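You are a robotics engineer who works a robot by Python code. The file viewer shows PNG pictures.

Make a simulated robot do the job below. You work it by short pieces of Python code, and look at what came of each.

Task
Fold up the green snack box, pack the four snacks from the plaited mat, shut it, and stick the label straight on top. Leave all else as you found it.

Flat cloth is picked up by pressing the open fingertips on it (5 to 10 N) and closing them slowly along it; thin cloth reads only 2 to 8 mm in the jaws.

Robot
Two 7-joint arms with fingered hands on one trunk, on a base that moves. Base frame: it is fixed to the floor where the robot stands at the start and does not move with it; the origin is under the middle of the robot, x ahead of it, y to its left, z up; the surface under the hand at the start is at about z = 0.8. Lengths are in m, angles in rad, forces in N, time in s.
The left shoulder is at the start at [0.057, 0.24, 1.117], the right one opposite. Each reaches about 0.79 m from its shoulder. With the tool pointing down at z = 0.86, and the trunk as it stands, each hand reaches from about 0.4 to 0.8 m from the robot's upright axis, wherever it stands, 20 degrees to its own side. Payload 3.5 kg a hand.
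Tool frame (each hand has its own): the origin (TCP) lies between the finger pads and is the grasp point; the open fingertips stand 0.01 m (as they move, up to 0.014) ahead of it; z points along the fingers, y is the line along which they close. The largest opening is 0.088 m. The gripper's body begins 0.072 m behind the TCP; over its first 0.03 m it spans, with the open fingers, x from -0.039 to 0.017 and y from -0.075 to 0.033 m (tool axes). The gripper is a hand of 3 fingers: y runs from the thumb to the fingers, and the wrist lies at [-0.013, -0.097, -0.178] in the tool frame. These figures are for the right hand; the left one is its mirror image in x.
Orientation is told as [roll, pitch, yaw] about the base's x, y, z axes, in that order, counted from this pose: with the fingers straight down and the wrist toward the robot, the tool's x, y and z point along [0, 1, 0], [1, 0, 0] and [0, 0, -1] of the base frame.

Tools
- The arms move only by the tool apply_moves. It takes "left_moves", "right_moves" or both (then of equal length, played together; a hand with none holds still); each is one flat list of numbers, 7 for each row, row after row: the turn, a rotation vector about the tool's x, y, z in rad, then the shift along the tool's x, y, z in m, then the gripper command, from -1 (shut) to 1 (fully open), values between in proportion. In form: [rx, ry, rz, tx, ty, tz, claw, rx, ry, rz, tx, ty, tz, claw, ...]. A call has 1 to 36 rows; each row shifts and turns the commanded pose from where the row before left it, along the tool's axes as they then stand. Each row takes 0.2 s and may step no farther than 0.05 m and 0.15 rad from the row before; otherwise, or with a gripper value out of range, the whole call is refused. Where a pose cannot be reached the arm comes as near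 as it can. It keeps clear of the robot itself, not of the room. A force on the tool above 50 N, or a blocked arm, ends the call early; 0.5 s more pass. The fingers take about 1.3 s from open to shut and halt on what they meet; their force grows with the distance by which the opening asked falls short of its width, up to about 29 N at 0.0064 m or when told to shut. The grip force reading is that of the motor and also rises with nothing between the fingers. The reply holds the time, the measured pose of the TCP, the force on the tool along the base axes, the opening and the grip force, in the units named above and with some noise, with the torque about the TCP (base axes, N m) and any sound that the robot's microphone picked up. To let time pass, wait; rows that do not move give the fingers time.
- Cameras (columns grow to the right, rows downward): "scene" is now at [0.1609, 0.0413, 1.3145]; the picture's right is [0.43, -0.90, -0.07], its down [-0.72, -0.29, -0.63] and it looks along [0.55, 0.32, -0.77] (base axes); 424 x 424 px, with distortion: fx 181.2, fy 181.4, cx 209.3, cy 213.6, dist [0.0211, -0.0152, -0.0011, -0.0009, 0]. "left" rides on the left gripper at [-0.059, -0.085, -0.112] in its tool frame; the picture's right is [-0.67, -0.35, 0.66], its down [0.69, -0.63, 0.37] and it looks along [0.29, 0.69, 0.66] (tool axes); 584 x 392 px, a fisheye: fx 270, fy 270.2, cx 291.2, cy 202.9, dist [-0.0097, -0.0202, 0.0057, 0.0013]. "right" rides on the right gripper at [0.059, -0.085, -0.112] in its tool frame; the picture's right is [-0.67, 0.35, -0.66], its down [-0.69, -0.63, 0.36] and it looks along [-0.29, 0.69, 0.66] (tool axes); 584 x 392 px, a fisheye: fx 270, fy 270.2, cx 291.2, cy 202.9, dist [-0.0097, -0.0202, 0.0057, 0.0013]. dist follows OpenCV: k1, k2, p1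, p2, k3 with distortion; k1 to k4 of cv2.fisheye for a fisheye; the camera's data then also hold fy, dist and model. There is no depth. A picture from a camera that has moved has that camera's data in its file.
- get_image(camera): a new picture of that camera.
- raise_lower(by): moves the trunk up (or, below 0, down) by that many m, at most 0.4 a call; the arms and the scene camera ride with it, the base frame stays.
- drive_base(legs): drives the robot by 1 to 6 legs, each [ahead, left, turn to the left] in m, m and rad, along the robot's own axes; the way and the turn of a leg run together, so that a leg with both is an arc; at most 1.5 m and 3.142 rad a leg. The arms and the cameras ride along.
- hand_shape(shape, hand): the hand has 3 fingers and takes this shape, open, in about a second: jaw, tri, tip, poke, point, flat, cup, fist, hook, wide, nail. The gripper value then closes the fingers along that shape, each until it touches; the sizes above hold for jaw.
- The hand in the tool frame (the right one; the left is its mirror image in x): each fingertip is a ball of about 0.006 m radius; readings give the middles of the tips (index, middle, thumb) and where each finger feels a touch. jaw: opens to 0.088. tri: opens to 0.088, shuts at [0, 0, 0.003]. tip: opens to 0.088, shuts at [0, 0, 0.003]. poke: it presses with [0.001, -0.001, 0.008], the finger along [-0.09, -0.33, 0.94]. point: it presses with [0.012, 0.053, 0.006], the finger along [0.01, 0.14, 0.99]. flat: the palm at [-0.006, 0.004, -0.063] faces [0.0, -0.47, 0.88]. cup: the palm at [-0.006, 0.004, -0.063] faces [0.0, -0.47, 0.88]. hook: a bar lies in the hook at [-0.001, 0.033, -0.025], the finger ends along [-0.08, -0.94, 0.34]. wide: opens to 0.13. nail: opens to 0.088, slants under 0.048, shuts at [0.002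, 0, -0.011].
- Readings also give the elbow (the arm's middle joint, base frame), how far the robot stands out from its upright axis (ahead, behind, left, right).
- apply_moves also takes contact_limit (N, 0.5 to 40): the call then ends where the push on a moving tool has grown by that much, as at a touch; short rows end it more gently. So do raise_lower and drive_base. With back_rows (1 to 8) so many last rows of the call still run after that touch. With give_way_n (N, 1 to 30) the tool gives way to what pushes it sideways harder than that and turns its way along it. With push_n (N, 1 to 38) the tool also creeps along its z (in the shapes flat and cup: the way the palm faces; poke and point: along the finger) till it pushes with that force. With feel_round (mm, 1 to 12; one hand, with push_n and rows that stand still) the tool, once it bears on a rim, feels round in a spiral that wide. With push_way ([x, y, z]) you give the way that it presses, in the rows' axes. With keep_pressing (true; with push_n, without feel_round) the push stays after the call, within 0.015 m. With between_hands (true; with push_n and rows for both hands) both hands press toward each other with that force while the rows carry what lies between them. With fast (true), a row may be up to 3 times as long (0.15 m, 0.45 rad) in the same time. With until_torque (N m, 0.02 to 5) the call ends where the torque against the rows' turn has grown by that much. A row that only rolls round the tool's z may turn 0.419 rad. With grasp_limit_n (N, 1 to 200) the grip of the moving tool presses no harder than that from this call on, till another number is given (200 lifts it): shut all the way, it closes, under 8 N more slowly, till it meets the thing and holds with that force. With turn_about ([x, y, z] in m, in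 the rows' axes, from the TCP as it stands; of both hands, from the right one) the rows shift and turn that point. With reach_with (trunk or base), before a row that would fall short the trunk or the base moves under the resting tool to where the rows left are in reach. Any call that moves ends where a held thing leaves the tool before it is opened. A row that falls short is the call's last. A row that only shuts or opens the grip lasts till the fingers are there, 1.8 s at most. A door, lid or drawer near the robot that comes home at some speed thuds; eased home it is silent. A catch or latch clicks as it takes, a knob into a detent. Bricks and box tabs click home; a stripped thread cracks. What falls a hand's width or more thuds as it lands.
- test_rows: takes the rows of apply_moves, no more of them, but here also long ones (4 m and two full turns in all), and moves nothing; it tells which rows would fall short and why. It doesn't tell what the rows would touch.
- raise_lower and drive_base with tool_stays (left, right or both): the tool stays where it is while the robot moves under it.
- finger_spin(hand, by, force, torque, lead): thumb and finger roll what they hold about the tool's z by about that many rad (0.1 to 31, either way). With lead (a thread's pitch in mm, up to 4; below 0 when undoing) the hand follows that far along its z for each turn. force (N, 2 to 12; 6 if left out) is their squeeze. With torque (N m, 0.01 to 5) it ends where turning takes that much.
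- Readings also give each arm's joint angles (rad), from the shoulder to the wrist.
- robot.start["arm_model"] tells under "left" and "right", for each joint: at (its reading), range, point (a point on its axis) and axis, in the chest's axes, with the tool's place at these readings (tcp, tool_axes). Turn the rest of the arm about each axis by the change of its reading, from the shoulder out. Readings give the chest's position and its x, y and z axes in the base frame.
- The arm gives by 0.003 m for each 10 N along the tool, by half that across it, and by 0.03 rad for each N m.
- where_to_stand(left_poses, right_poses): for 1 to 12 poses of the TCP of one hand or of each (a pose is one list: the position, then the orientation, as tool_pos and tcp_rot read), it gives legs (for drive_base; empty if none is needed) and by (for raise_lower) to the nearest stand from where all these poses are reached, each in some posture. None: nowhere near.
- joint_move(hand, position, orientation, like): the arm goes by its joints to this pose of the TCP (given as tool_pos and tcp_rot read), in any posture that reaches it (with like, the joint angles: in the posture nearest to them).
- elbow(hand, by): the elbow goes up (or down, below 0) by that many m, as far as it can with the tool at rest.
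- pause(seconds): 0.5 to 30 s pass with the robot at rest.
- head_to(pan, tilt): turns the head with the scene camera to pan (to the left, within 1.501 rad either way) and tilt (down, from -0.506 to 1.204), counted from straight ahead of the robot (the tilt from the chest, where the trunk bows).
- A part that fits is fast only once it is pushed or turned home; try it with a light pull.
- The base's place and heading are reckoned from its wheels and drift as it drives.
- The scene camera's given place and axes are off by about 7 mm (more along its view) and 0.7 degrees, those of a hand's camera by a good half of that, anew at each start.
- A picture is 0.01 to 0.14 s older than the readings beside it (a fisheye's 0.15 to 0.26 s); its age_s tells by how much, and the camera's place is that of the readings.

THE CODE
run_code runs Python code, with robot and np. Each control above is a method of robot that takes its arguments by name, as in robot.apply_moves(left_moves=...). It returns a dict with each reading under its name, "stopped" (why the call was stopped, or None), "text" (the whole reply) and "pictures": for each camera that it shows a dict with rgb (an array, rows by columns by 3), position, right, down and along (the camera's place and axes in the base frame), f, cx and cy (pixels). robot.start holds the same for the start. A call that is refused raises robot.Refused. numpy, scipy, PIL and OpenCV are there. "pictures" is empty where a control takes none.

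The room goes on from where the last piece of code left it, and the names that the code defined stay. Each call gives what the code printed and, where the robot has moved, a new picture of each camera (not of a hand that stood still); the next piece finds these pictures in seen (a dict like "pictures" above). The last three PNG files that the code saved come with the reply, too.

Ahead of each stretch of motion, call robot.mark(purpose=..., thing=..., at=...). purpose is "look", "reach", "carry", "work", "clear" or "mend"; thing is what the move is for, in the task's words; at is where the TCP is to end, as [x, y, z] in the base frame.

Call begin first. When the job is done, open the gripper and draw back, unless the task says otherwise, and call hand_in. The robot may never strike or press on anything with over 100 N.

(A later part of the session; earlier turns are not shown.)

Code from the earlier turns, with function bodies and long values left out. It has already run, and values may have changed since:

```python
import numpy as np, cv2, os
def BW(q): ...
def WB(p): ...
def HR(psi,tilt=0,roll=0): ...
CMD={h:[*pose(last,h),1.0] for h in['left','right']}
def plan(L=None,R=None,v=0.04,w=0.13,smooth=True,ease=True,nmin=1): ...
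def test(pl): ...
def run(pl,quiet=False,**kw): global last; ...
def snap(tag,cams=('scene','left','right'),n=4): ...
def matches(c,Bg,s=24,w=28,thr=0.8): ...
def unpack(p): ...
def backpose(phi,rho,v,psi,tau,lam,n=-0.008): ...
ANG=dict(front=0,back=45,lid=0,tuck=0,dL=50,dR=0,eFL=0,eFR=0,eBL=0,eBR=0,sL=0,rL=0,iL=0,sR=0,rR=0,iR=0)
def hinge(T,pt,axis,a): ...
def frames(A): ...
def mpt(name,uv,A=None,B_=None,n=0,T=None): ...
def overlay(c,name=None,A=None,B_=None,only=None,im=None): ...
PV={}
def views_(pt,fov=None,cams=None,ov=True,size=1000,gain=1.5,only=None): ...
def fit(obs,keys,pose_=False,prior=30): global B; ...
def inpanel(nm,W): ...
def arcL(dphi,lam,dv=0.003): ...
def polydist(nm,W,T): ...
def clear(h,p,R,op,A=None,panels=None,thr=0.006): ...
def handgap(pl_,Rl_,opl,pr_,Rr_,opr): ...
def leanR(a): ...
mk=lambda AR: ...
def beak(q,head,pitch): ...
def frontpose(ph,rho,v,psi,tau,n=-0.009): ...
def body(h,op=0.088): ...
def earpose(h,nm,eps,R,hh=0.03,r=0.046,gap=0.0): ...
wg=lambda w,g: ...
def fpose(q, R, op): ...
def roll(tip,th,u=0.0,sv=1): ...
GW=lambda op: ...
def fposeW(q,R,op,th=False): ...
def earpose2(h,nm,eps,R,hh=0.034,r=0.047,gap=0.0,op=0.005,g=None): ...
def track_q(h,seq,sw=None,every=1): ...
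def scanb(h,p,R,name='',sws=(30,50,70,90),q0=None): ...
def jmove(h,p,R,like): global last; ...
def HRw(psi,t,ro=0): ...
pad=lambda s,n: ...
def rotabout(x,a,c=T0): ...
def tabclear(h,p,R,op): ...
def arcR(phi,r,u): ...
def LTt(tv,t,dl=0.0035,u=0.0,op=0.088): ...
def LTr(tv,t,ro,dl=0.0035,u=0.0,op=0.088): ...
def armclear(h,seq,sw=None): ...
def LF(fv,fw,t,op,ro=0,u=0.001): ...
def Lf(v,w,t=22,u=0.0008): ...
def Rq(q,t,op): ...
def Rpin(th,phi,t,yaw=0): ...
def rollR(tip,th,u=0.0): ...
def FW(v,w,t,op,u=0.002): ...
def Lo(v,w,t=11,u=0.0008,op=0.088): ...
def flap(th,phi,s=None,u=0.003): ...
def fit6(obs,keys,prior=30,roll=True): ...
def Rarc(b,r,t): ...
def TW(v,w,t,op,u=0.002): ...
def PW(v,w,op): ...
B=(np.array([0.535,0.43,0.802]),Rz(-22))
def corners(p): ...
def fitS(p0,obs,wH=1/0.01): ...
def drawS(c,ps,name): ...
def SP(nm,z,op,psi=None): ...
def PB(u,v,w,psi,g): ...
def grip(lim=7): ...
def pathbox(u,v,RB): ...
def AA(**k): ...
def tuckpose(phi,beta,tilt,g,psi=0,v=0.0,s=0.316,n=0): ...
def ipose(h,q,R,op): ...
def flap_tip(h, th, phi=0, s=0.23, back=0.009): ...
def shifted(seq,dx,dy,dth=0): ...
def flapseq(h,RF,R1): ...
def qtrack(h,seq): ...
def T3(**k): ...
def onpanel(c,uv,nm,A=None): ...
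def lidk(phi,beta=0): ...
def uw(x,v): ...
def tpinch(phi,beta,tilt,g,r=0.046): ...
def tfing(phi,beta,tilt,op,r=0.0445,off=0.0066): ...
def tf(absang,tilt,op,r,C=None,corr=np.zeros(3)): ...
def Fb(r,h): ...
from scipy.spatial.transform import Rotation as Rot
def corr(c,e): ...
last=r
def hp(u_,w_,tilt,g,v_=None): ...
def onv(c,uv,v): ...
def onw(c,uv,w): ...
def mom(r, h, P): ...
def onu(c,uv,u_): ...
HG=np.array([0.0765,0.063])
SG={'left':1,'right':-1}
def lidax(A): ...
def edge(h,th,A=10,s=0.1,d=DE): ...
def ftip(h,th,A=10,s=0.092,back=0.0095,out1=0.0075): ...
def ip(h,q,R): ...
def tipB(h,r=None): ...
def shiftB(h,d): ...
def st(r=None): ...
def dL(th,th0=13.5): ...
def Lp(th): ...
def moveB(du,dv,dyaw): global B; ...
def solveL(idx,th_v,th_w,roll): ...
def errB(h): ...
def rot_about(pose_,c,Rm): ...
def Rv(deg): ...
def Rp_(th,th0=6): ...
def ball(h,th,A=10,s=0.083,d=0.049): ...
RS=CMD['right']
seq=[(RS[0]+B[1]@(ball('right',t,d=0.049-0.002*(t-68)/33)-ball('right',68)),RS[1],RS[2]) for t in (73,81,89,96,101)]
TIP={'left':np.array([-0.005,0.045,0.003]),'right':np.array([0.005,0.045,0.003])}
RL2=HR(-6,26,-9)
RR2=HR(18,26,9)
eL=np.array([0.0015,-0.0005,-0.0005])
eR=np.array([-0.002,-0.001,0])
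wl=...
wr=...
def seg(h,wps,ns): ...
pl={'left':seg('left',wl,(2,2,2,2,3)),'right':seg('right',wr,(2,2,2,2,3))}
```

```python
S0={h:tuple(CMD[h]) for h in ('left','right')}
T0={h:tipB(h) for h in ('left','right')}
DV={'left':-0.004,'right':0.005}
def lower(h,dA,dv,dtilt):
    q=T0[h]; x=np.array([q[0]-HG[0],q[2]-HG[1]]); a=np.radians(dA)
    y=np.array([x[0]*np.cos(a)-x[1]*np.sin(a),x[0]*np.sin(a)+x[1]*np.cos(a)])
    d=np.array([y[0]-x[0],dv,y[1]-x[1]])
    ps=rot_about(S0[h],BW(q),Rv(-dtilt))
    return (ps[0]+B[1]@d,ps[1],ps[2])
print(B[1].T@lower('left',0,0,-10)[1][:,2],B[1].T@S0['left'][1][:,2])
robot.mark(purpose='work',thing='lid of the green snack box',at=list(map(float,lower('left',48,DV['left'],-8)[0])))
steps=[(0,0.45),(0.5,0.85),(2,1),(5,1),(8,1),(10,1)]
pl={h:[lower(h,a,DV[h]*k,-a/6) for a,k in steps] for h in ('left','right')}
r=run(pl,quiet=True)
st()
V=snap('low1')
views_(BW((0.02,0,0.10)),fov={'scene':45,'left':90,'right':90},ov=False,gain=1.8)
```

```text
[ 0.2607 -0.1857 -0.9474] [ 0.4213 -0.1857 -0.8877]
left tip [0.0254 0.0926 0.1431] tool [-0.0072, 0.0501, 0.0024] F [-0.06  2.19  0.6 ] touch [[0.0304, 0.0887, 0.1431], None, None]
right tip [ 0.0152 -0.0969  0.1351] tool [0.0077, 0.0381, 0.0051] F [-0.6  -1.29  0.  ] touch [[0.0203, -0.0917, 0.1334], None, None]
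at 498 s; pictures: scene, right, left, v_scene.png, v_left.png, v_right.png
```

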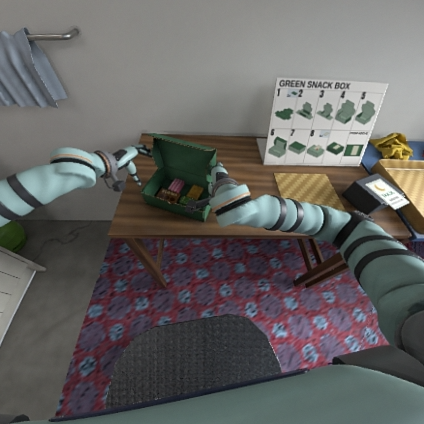

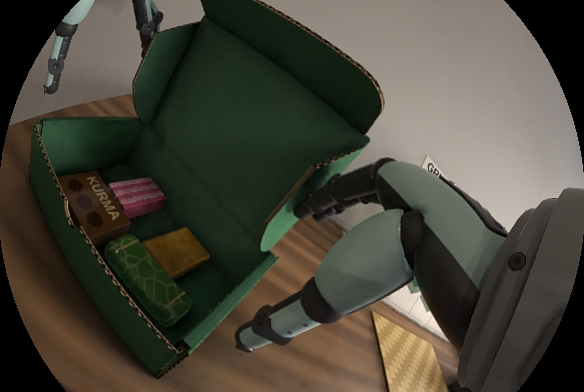

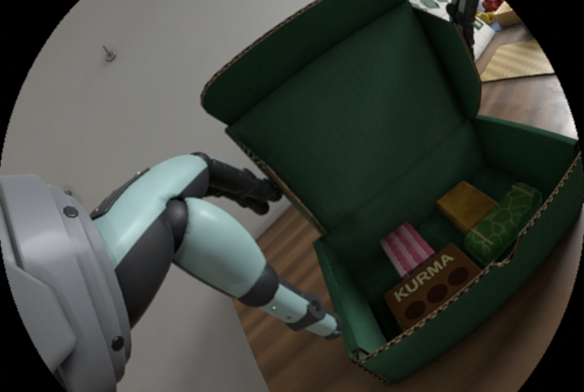

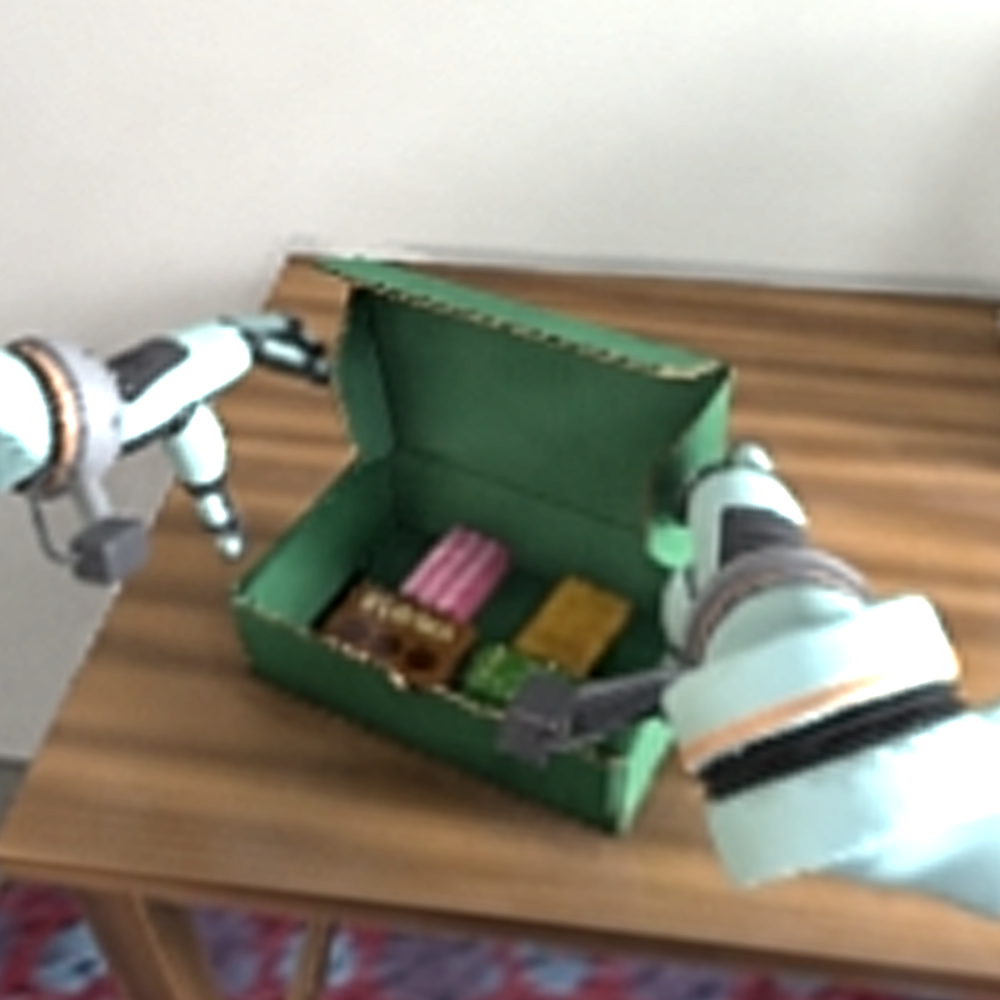

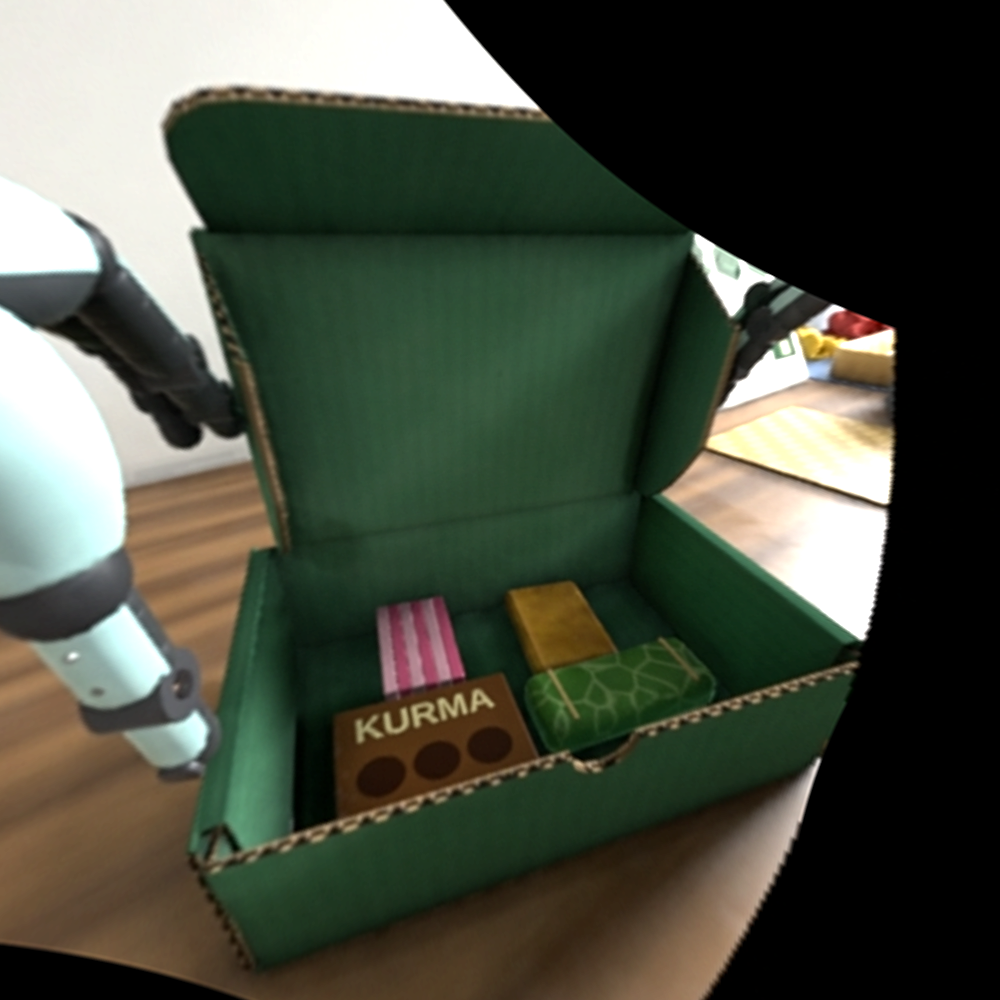

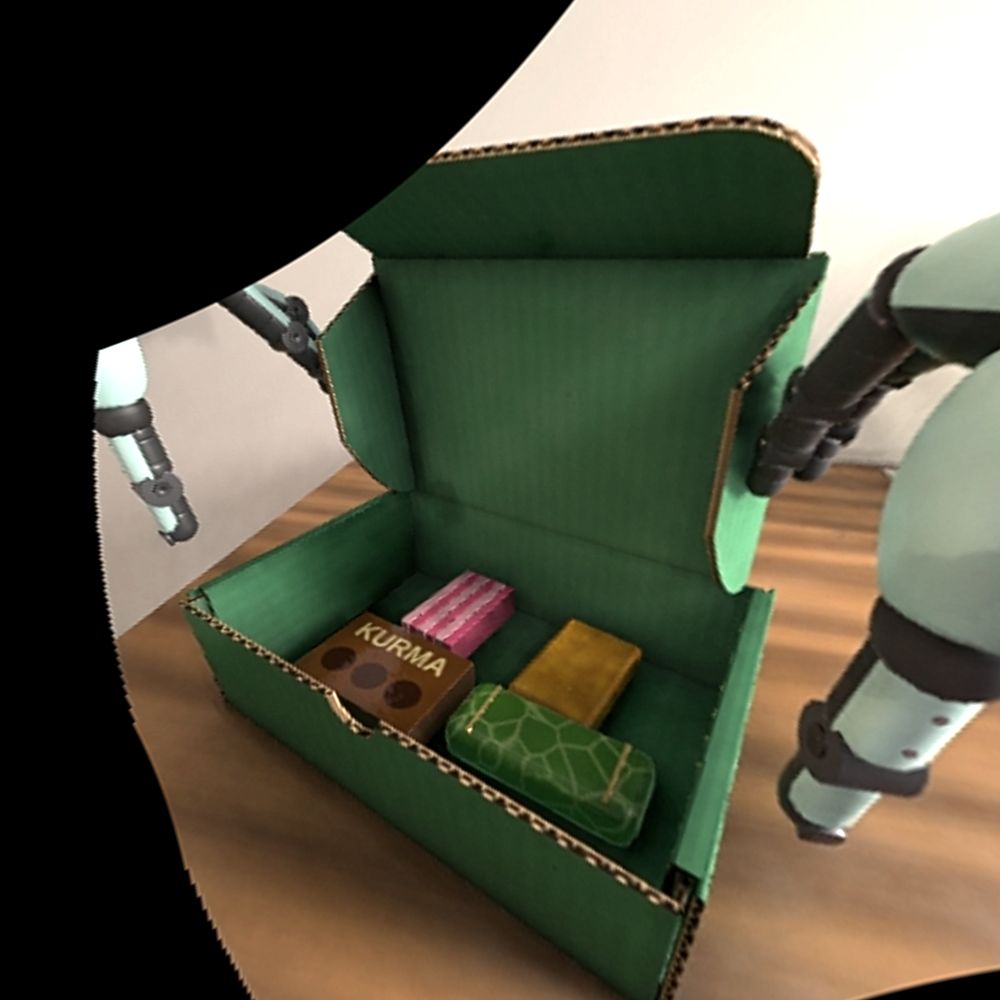

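```python
print('L top corner',T3(left=(243,362),right=(320,338)),'TL',T3(left=(192,231),right=(374,257)))
print('R top corner',T3(left=(739,327),right=(736,392)),'TR',T3(left=(694,233),right=(827,253)))
print('front L',T3(left=(205,866),right=(187,600)),'front R',T3(left=(857,655),right=(685,908)),'notch',T3(left=(594,768),right=(362,731)))
print('rim R rear inner',T3(left=(647,494),right=(752,590)))
print('L rim inner',onw(PV['left'],(268,549),0.065),onw(PV['left'],(226,826),0.065),'R rim inner',onw(PV['right'],(752,590),0.065),onw(PV['right'],(673,862),0.065))
print('tuck edge',T3(left=(210,92),right=(400,190)) )
a=onv(PV['right'],(808,255),-0.094); print(a)
```

```text
L top corner (array([0.0036, 0.0819, 0.1655]), array([0.9235, 0.5823])) TL (array([0.055 , 0.0944, 0.1978]), array([2.4574, 1.5328]))
R top corner (array([ 0.0003, -0.088 ,  0.1653]), array([4.9906, 6.6955])) TR (array([ 0.0509, -0.1008,  0.1984]), array([0.4005, 0.5593]))
front L (array([-0.0686,  0.1064,  0.0624]), array([3.7791, 1.971 ])) front R (array([-0.0716, -0.1071,  0.0598]), array([ 8.6401, 13.2823])) notch (array([-0.0709,  0.0009,  0.0495]), array([4.924 , 4.3165]))
rim R rear inner (array([ 0.0611, -0.1051,  0.0651]), array([0.3944, 0.5176]))
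L rim inner [0.0728 0.0988 0.065 ] [-0.061   0.1021  0.065 ] R rim inner [ 0.0609 -0.1051  0.065 ] [-0.0692 -0.1023  0.065 ]
tuck edge (array([0.0605, 0.0803, 0.231 ]), array([23.2876, 13.9377]))
[ 0.103  -0.094   0.1979]
at 498 s; pictures: none, as the robot has not moved
```

```python
moveB(0.0003,-0.0018,-1.25); VC={'left':0.0976,'right':-0.0976}
st()
HG=np.array([0.0765,0.063])
def rotH(q,dA):
    x=np.array([q[0]-HG[0],q[2]-HG[1]]); a=np.radians(dA)
    return np.array([HG[0]+x[0]*np.cos(a)-x[1]*np.sin(a),q[1],HG[1]+x[0]*np.sin(a)+x[1]*np.cos(a)])
def poseH(ps,dA):
    return rot_about(ps,BW(uw(HG,0)),Rot.from_rotvec(B[1][:,1]*np.radians(-dA)).as_matrix())
def frame_from(th,ix,xs):
    # right hand: thumb centre th, index centre ix (box coords), xs = wish for the x axis
    th,ix=np.array(th),np.array(ix); x=np.array(xs,float)
    for i in range(5):
        y=ix-0.005*x/np.linalg.norm(x)-th; span=np.linalg.norm(y); y/=span
        x=x-(x@y)*y; x/=np.linalg.norm(x)
    z=np.cross(x,y); Rb=np.c_[x,y,z]
    c=th+y*span/2-z*0.0025
    return (BW(c),B[1]@Rb,GW(span-0.012)),span-0.012
TH=np.array([0.0257,-0.1005,0.1434]); IX=np.array([0.039,-0.058,0.2115])
ST,opS=frame_from(TH,IX,(-1,0,0.1)); print(opS,(B[1].T@ST[1]).round(2), WB(poseH(ST,48)[0]), rotH(WB(ST[0]),48))
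for dA in (0,16,32,48):
    ps=poseH(ST,dA)
    print(dA,clear('right',ps[0],ps[1],opS,A=AA(lid=15+dA,tuck=54,dL=98,dR=98),thr=0.008))
def sh(ps,d,g=None): return (ps[0]+B[1]@np.array(d),ps[1],ps[2] if g is None else g)
from scipy.spatial.transform import Slerp
def mixR(Ra,Rb,t): return Slerp([0,1],Rot.from_matrix([Ra,Rb]))(t).as_matrix()
p,R,g=CMD['right']
wr=[sh(CMD['right'],(0.006,-0.04,0.002)),(BW((-0.005,-0.165,0.15)),mixR(R,ST[1],0.4),GW(0.082)),(BW((0.02,-0.15,0.185)),mixR(R,ST[1],0.85),ST[2]),sh(ST,(0.002,-0.052,0.008))]
pl=plan(R=wr+[sh(ST,(0,0,0.005))]+[poseH(ST,a) for a in (8,16,24,32,40,48)],v=0.03,w=0.13)
test(pl); track_q('right',pl['right'],every=2)
print([clear('right',p,R,(g+1)*0.065,A=AA(lid=15,tuck=54,dL=60,dR=53),thr=0.004) for p,R,g in plan(R=wr,v=0.03,w=0.13)['right']])
```

```text
left tip [0.023  0.0949 0.1431] tool [-0.0072, 0.0501, 0.0024] F [-0.11  2.19  0.6 ] touch [[0.0281, 0.0912, 0.1431], None, None]
right tip [ 0.0169 -0.0948  0.1351] tool [0.0077, 0.0381, 0.0051] F [-0.57 -1.3   0.  ] touch [[0.022, -0.0894, 0.1334], None, None]
0.06921422289229885 [[-0.97  0.22 -0.05]
 [ 0.07  0.52  0.85]
 [ 0.22  0.83 -0.52]] [-0.0369 -0.0816  0.1092] [-0.0369 -0.0816  0.1092]
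0 ['mid/lid 3', 'idx/tuck -2', 'mid/tuck 1', 'iPIP/tuck 5', 'iDIP/tuck 1', 'thumb/dR 1']
16 ['mid/lid 3', 'idx/tuck -2', 'mid/tuck 1', 'iPIP/tuck 5', 'iDIP/tuck 1', 'thumb/dR 1']
32 ['mid/lid 3', 'idx/tuck -2', 'mid/tuck 1', 'iPIP/tuck 5', 'iDIP/tuck 1', 'thumb/dR 1']
48 ['mid/lid 3', 'idx/tuck -2', 'mid/tuck 0', 'iPIP/tuck 4', 'iDIP/tuck 1', 'thumb/dR 1', 'thumb/rR 7', 'thumb/iR 8']
every row is in reach
right fingertips at the last pose, as now bent (base frame): [[0.485, 0.404, 0.935], [0.492, 0.404, 0.95], [0.502, 0.34, 0.873]]
0 [-0.015 -0.123  0.124] e0.000 [ 0.83  0.39 -0.94  2.36  0.8  -2.63  2.37] wr [0.33 0.32 1.04] elb [0.34 0.07 0.9 ]
2 [-0.008 -0.158  0.13 ] e0.000 [ 0.88  0.68 -1.02  2.53  0.73 -2.35  2.36] wr [0.31 0.26 1.04] elb [ 0.35 -0.01  0.94]
4 [-0.005 -0.165  0.144] e0.000 [ 0.99  1.01 -1.17  2.61  0.42 -1.78  2.26] wr [0.31 0.21 1.03] elb [ 0.34 -0.08  1.02]
6 [-0.002 -0.163  0.162] e0.000 [ 1.02  1.23 -1.23  2.59  0.07 -1.25  2.2 ] wr [0.33 0.17 1.03] elb [ 0.31 -0.12  1.06]
8 [ 0.012 -0.155  0.181] e0.000 [ 0.99  1.34 -1.18  2.47 -0.34 -0.75  2.27] wr [0.37 0.13 1.02] elb [ 0.29 -0.13  1.08]
10 [ 0.033 -0.139  0.186] e0.000 [ 0.75  1.22 -0.86  2.22 -1.06 -0.22  2.59] wr [0.43 0.11 1.  ] elb [ 0.28 -0.13  1.03]
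12 [ 0.036 -0.086  0.184] e0.000 [ 0.92  1.07 -0.99  2.08 -1.06 -0.23  2.58] wr [0.46 0.15 1.  ] elb [ 0.32 -0.1   1.02]
14 [ 0.01  -0.082  0.165] e0.000 [ 0.96  1.06 -1.12  2.14 -1.07 -0.37  2.39] wr [0.44 0.17 0.98] elb [ 0.33 -0.09  1.02]
16 [-0.014 -0.082  0.146] e0.000 [ 0.98  1.04 -1.24  2.17 -1.12 -0.48  2.17] wr [0.42 0.18 0.96] elb [ 0.33 -0.08  1.02]
18 [-0.032 -0.082  0.12 ] e0.000 [ 0.97  1.   -1.34  2.17 -1.21 -0.56  1.97] wr [0.4  0.19 0.93] elb [ 0.33 -0.08  1.01]
20 [-0.037 -0.082  0.109] e0.000 [ 0.97  0.98 -1.37  2.15 -1.26 -0.58  1.9 ] wr [0.39 0.2  0.92] elb [ 0.33 -0.07  1.  ]
[['mid/dR -5', 'mPIP/dR -2', 'mDIP/dR -5'], ['idx/dR 3', 'iPIP/dR 0', 'iDIP/dR 0'], [], [], [], [], [], [], [], [], [], [], []]
at 498 s; pictures: scene
```

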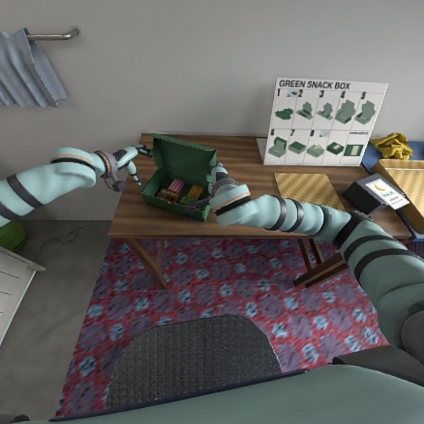

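```python
TIP['left']=np.array([-0.005,0.049,0.0025])
p,R,g=CMD['right']
wr=[sh(CMD['right'],(0.012,-0.042,0.002)),(BW((0.018,-0.175,0.145)),mixR(R,ST[1],0.35),GW(0.082)),(BW((0.035,-0.165,0.182)),mixR(R,ST[1],0.82),ST[2]),sh(ST,(0.004,-0.05,0.009))]
LA=tuple(CMD['left'])
wl=[sh(LA,(0.009,0.027,0.001))]
plr=plan(R=wr,v=0.028,w=0.13)['right']
pll=seg('left',wl,(2,))
pl={'left':pll+[pll[-1]]*(len(plr)-2),'right':plr}
test(pl)
print([clear('right',p,R,(g+1)*0.065,A=AA(lid=15,tuck=54,dL=60,dR=53),thr=0.004) for p,R,g in plr])
robot.mark(purpose='mend',thing='lid and right side flap of the green snack box',at=list(map(float,ST[0])))
r=run(pl)
st(); print(r['right_fingertips'])
V=snap('strad0')
ANG.update(lid=15,tuck=54,dL=62,dR=53)
views_(BW((0.03,-0.05,0.15)),fov={'scene':45,'left':90,'right':90},ov=True,gain=1.8,only=['lid','tuck','dL','dR','front','rL','rR'])
```

```text
every row is in reach
left fingertips at the last pose, as now bent (base frame): [[0.644, 0.525, 0.943], [0.655, 0.535, 0.942], [0.569, 0.57, 0.903]]
right fingertips at the last pose, as now bent (base frame): [[0.553, 0.313, 1.019], [0.567, 0.309, 1.025], [0.515, 0.277, 0.946]]
[['mid/dR -5', 'mPIP/dR -2', 'mDIP/dR -5'], ['idx/dR 3', 'iPIP/dR -2', 'iDIP/dR 0'], [], [], [], [], [], [], [], [], [], [], []]
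t 501.0 stopped: None {}
  left tcpB [-0.0121  0.1292  0.1246] err [-1.1 -1.2  1.5] 0.02 F [ 0.7 -0.5 -0.4] open 0.0865 0.1 elbow [0.2781, 0.8584, 1.0584]
    tipsB [[0.0326, 0.1241, 0.1447], [0.0353, 0.1367, 0.1422], [-0.0569, 0.1297, 0.1012]] q [1.141, 1.016, -0.988, 1.688, 1.058, -0.576, 0.812]
  right tcpB [ 0.0394 -0.1309  0.1851] err [ 0.8  0.4 -2.1] 0.006 F [-0.2 -0.9 -0.3] open 0.0748 7.5 elbow [0.2042, -0.0452, 0.9992]
    tipsB [[0.0434, -0.106, 0.2167], [0.057, -0.1075, 0.2153], [0.0301, -0.1501, 0.1494]] q [0.709, 1.061, -0.604, 1.791, -0.372, 0.365, 1.59]
   > left_touch: [[-0.0131, 0.0351, -0.0287], -, -]
   > left joints allow a turn about the tool's z of: [0.0, -2.443]
   > right joints allow a turn about the tool's z of: [2.094, -4.712]
left tip [0.0326 0.1241 0.1447] tool [-0.0047, 0.0491, 0.0016] F [ 0.72 -0.53 -0.4 ] touch [[0.0067, 0.1212, 0.1671], None, None]
right tip [ 0.0434 -0.106   0.2167] tool [0.005, 0.0398, 0.0045] F [-0.21 -0.9  -0.3 ] touch []
[[0.005, 0.0398, 0.0045], [-0.0087, 0.041, 0.0032], [-0.0003, -0.0415, 0.0027]]
at 501 s; pictures: scene, right, left, v_scene.png, v_left.png, v_right.png
```

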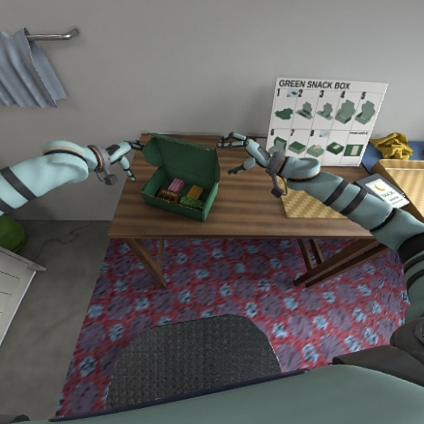

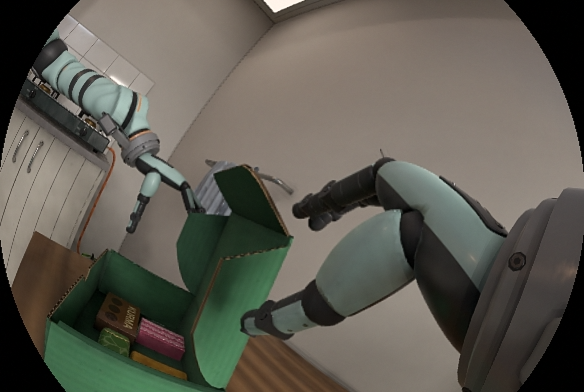

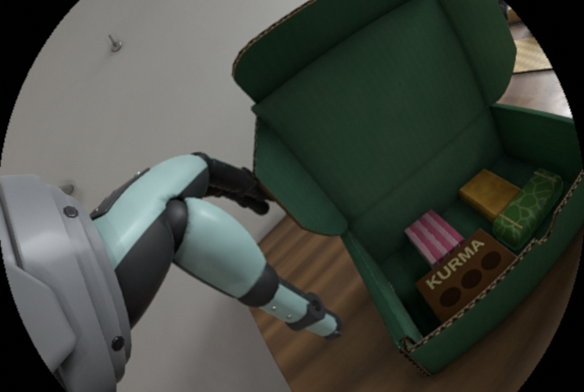

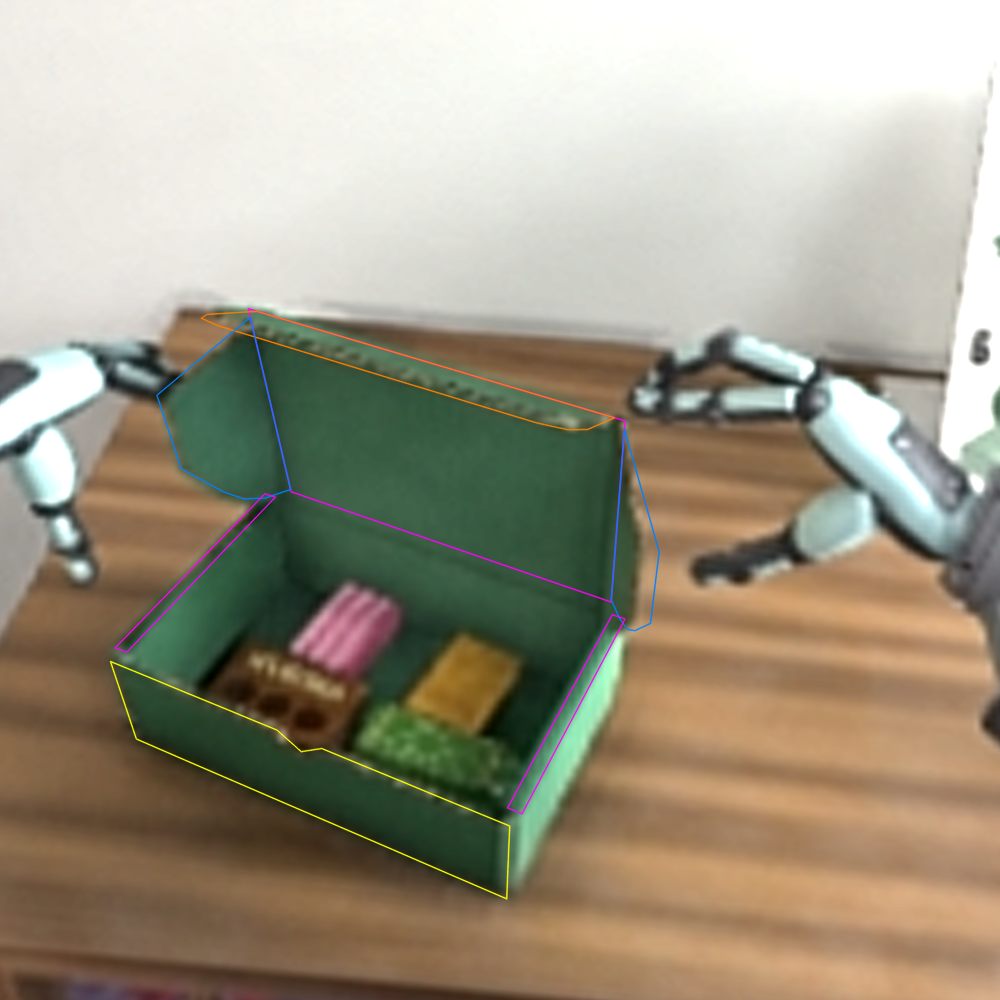

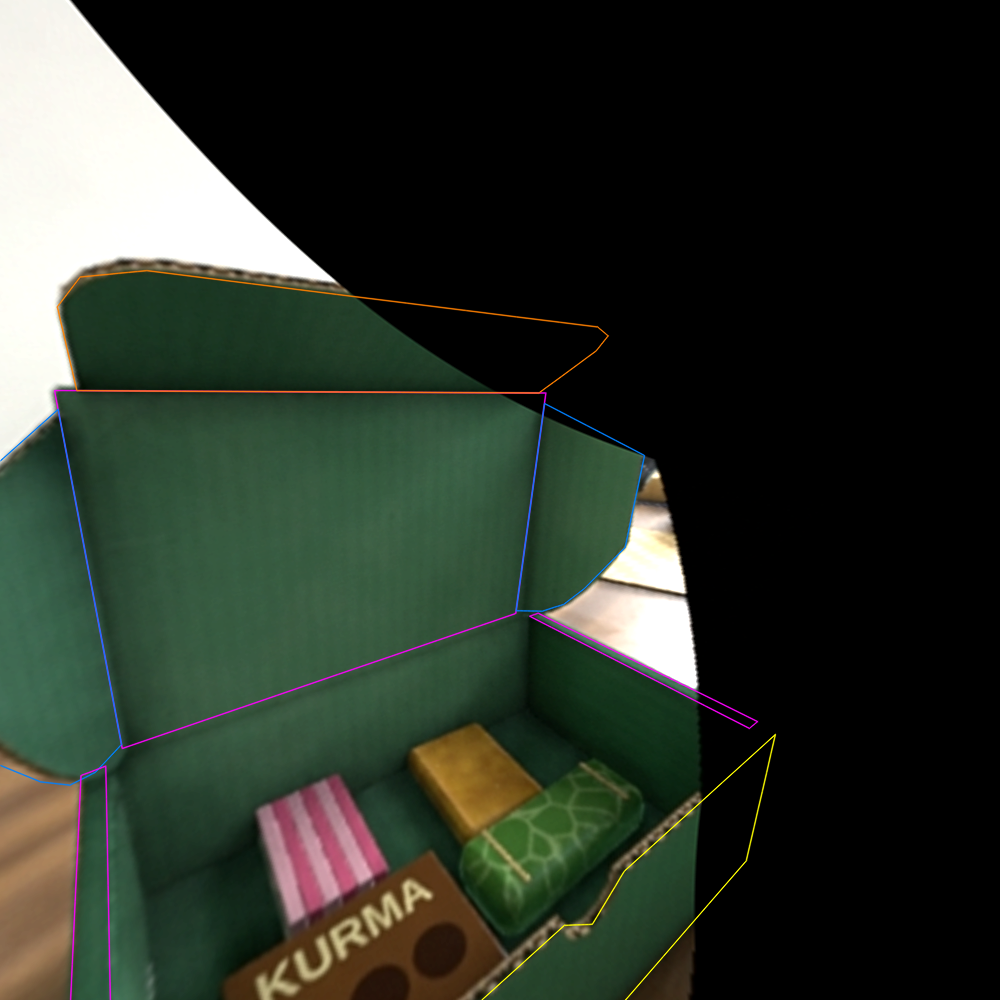

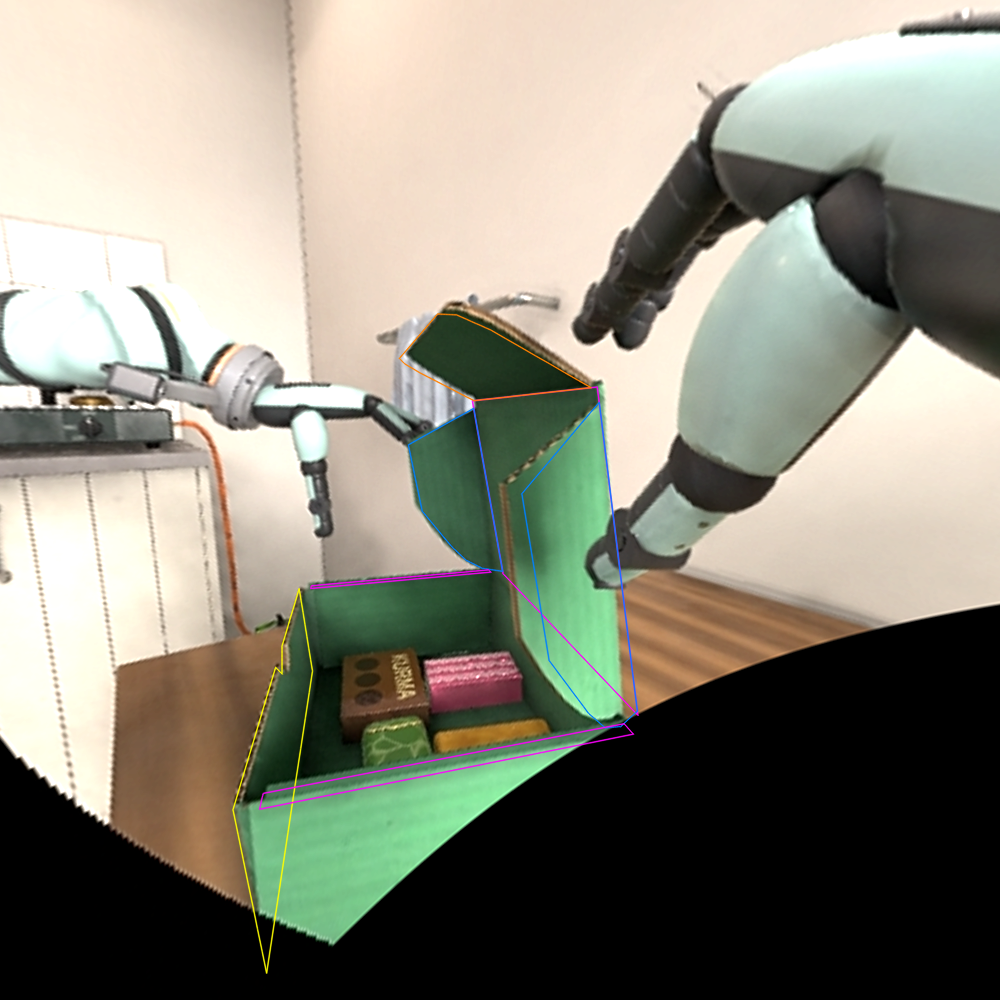

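```python
RL3=CMD['left'][1]
LT_=np.array([0.0257,0.0985,0.141])+np.array([0.001,0,-0.001])
wl=[ip('left',np.array([0.031,0.118,0.140]),RL3),ip('left',LT_,RL3),ip('left',LT_,RL3)]
wr=[sh(ST,(0.001,-0.022,0.008)),sh(ST,(0,-0.001,0.004)),sh(ST,(0,0,0.001))]
pl={'left':seg('left',wl,(3,4,1)),'right':seg('right',wr,(3,4,1))}
robot.mark(purpose='work',thing='side flaps of the lid of the green snack box',at=list(map(float,ST[0])))
r=run(pl,quiet=True)
st(); print(r['right_fingertips'])
V=snap('strad1')
ANG.update(lid=15,tuck=54,dL=98,dR=98)
views_(BW((0.03,-0.02,0.13)),fov={'scene':45,'left':90,'right':90},ov=True,gain=1.8,only=['lid','tuck','dL','dR','front','rL','rR'])
```

```text
left tip [0.0243 0.1002 0.1418] tool [-0.0039, 0.0499, 0.0019] F [ 0.11  2.19 -0.8 ] touch [[0.0305, 0.0966, 0.1415], None, None]
right tip [ 0.0389 -0.0564  0.21  ] tool [0.0047, 0.0407, 0.0036] F [-0.25 -1.48  1.5 ] touch [[0.0363, -0.056, 0.2059], None, [0.0243, -0.0952, 0.1418]]
[[0.0047, 0.0407, 0.0036], [-0.0087, 0.041, 0.0032], [-0.0003, -0.0415, 0.0027]]
at 503 s; pictures: scene, right, left, v_scene.png, v_left.png, v_right.png
```

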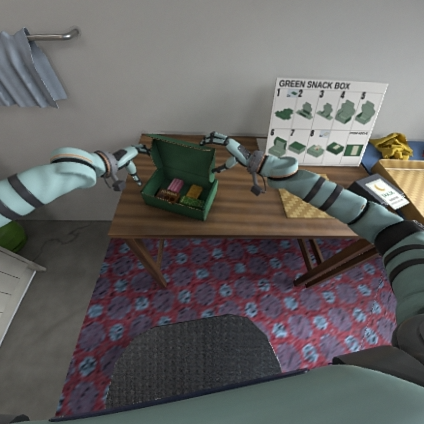

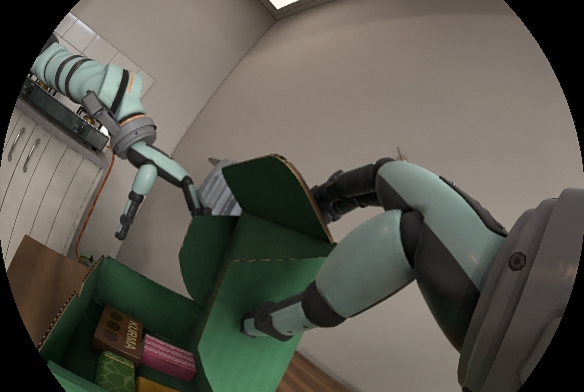

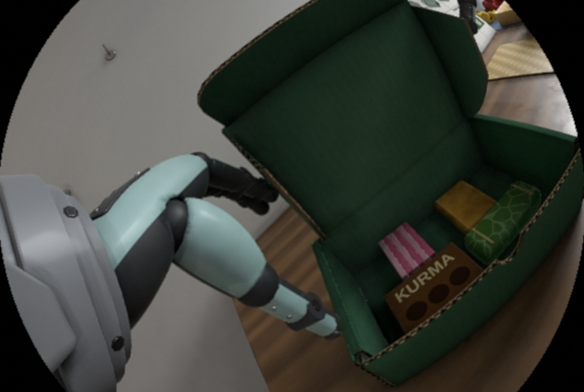

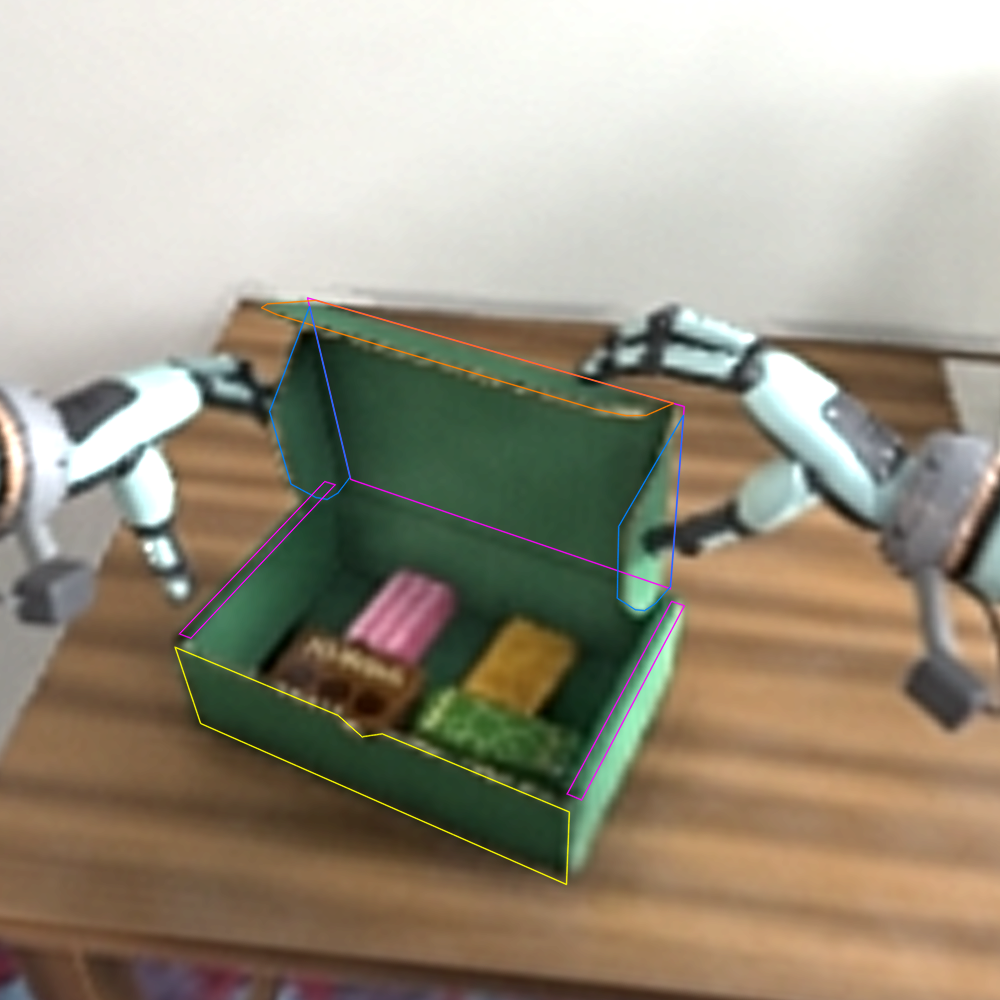

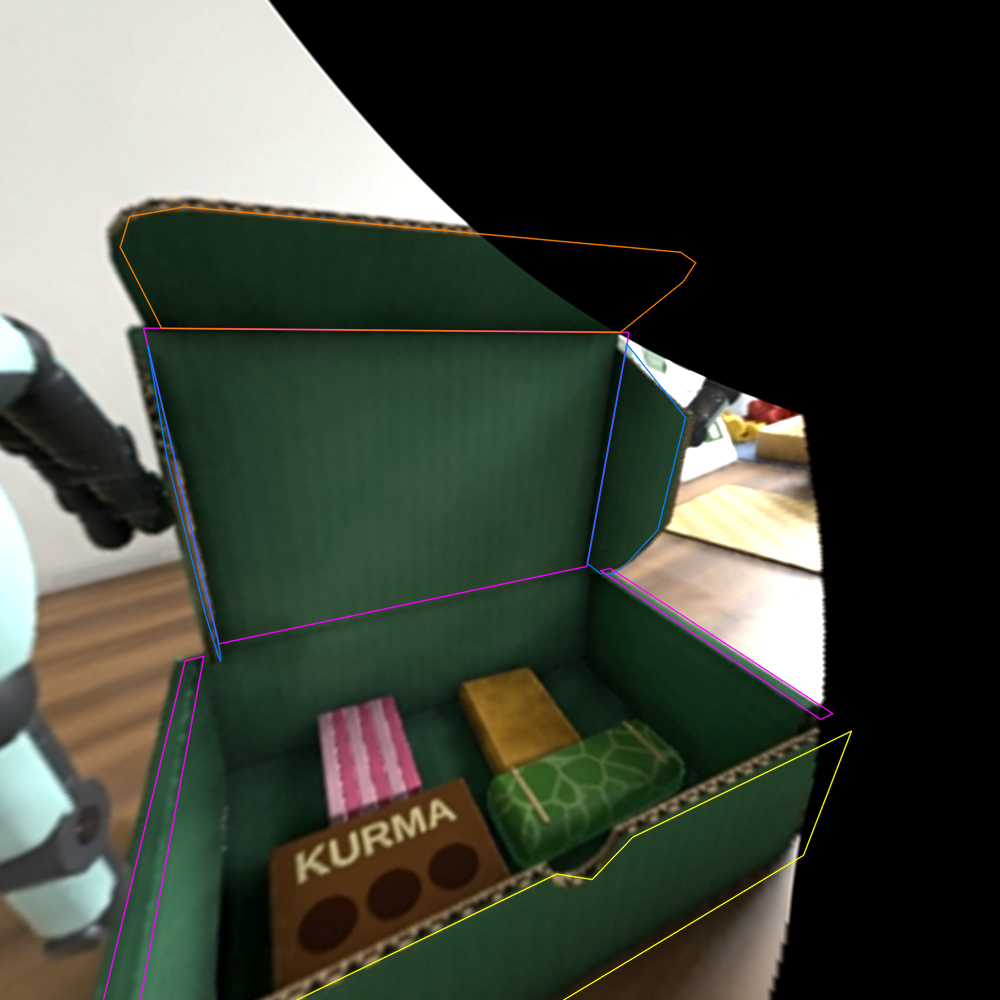

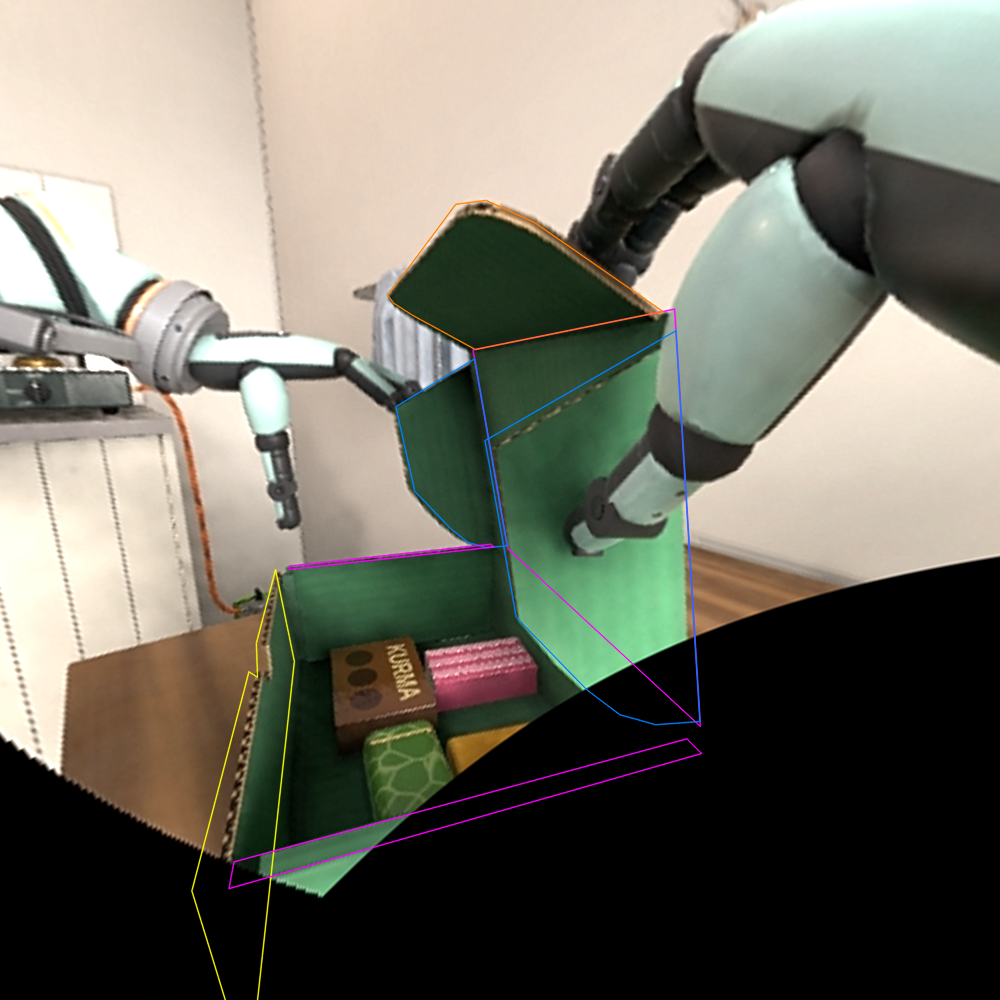

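```python
SR=tuple(CMD['right']); SL=tuple(CMD['left']); TL0=WB(SL[0]+SL[1]@TIP['left'])
def lowL(dA,dv=-0.001):
    ps=rot_about(SL,BW(TL0),Rv(dA/8))
    return sh(ps,rotH(TL0,dA)-TL0+np.array([0,dv,0]))
def lowR(dA,dv=0.004): return poseH(sh(SR,(0,dv,-0.002)),dA)
print(B[1].T@lowL(48)[1][:,2])
robot.mark(purpose='work',thing='lid of the green snack box',at=list(map(float,lowR(48)[0])))
A_=[0,2,5,9,13,17,20,22]
pl={'left':[lowL(max(a-1,0)) for a in A_],'right':[lowR(a) for a in A_]}
test(pl)
r=run(pl,quiet=True)
st(); print(r['right_fingertips'])
V=snap('strad2')
ANG.update(lid=36,tuck=60,dL=98,dR=98)
views_(BW((0.02,-0.0,0.10)),fov={'scene':45,'left':90,'right':90},ov=False,gain=1.8)
```

```text
[ 0.3031 -0.1791 -0.936 ]
every row is in reach
left fingertips at the last pose, as now bent (base frame): [[0.607, 0.514, 0.92], [0.614, 0.524, 0.917], [0.527, 0.56, 0.882]]
right fingertips at the last pose, as now bent (base frame): [[0.526, 0.387, 0.986], [0.538, 0.38, 0.988], [0.518, 0.343, 0.917]]
left tip [0.0008 0.0955 0.1194] tool [-0.0056, 0.0506, 0.002] F [-1.37  2.67  0.4 ] touch [[0.0062, 0.0917, 0.1184], None, None]
right tip [-0.0133 -0.0534  0.1853] tool [0.0047, 0.0407, 0.0036] F [-0.21 -1.79  3.3 ] touch [[-0.0137, -0.0542, 0.1806], None, [0.0009, -0.0917, 0.1178]]
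[[0.0047, 0.0407, 0.0036], [-0.0087, 0.041, 0.0032], [-0.0018, -0.0405, 0.0021]]
at 505 s; pictures: scene, right, left, v_scene.png, v_left.png, v_right.png
```

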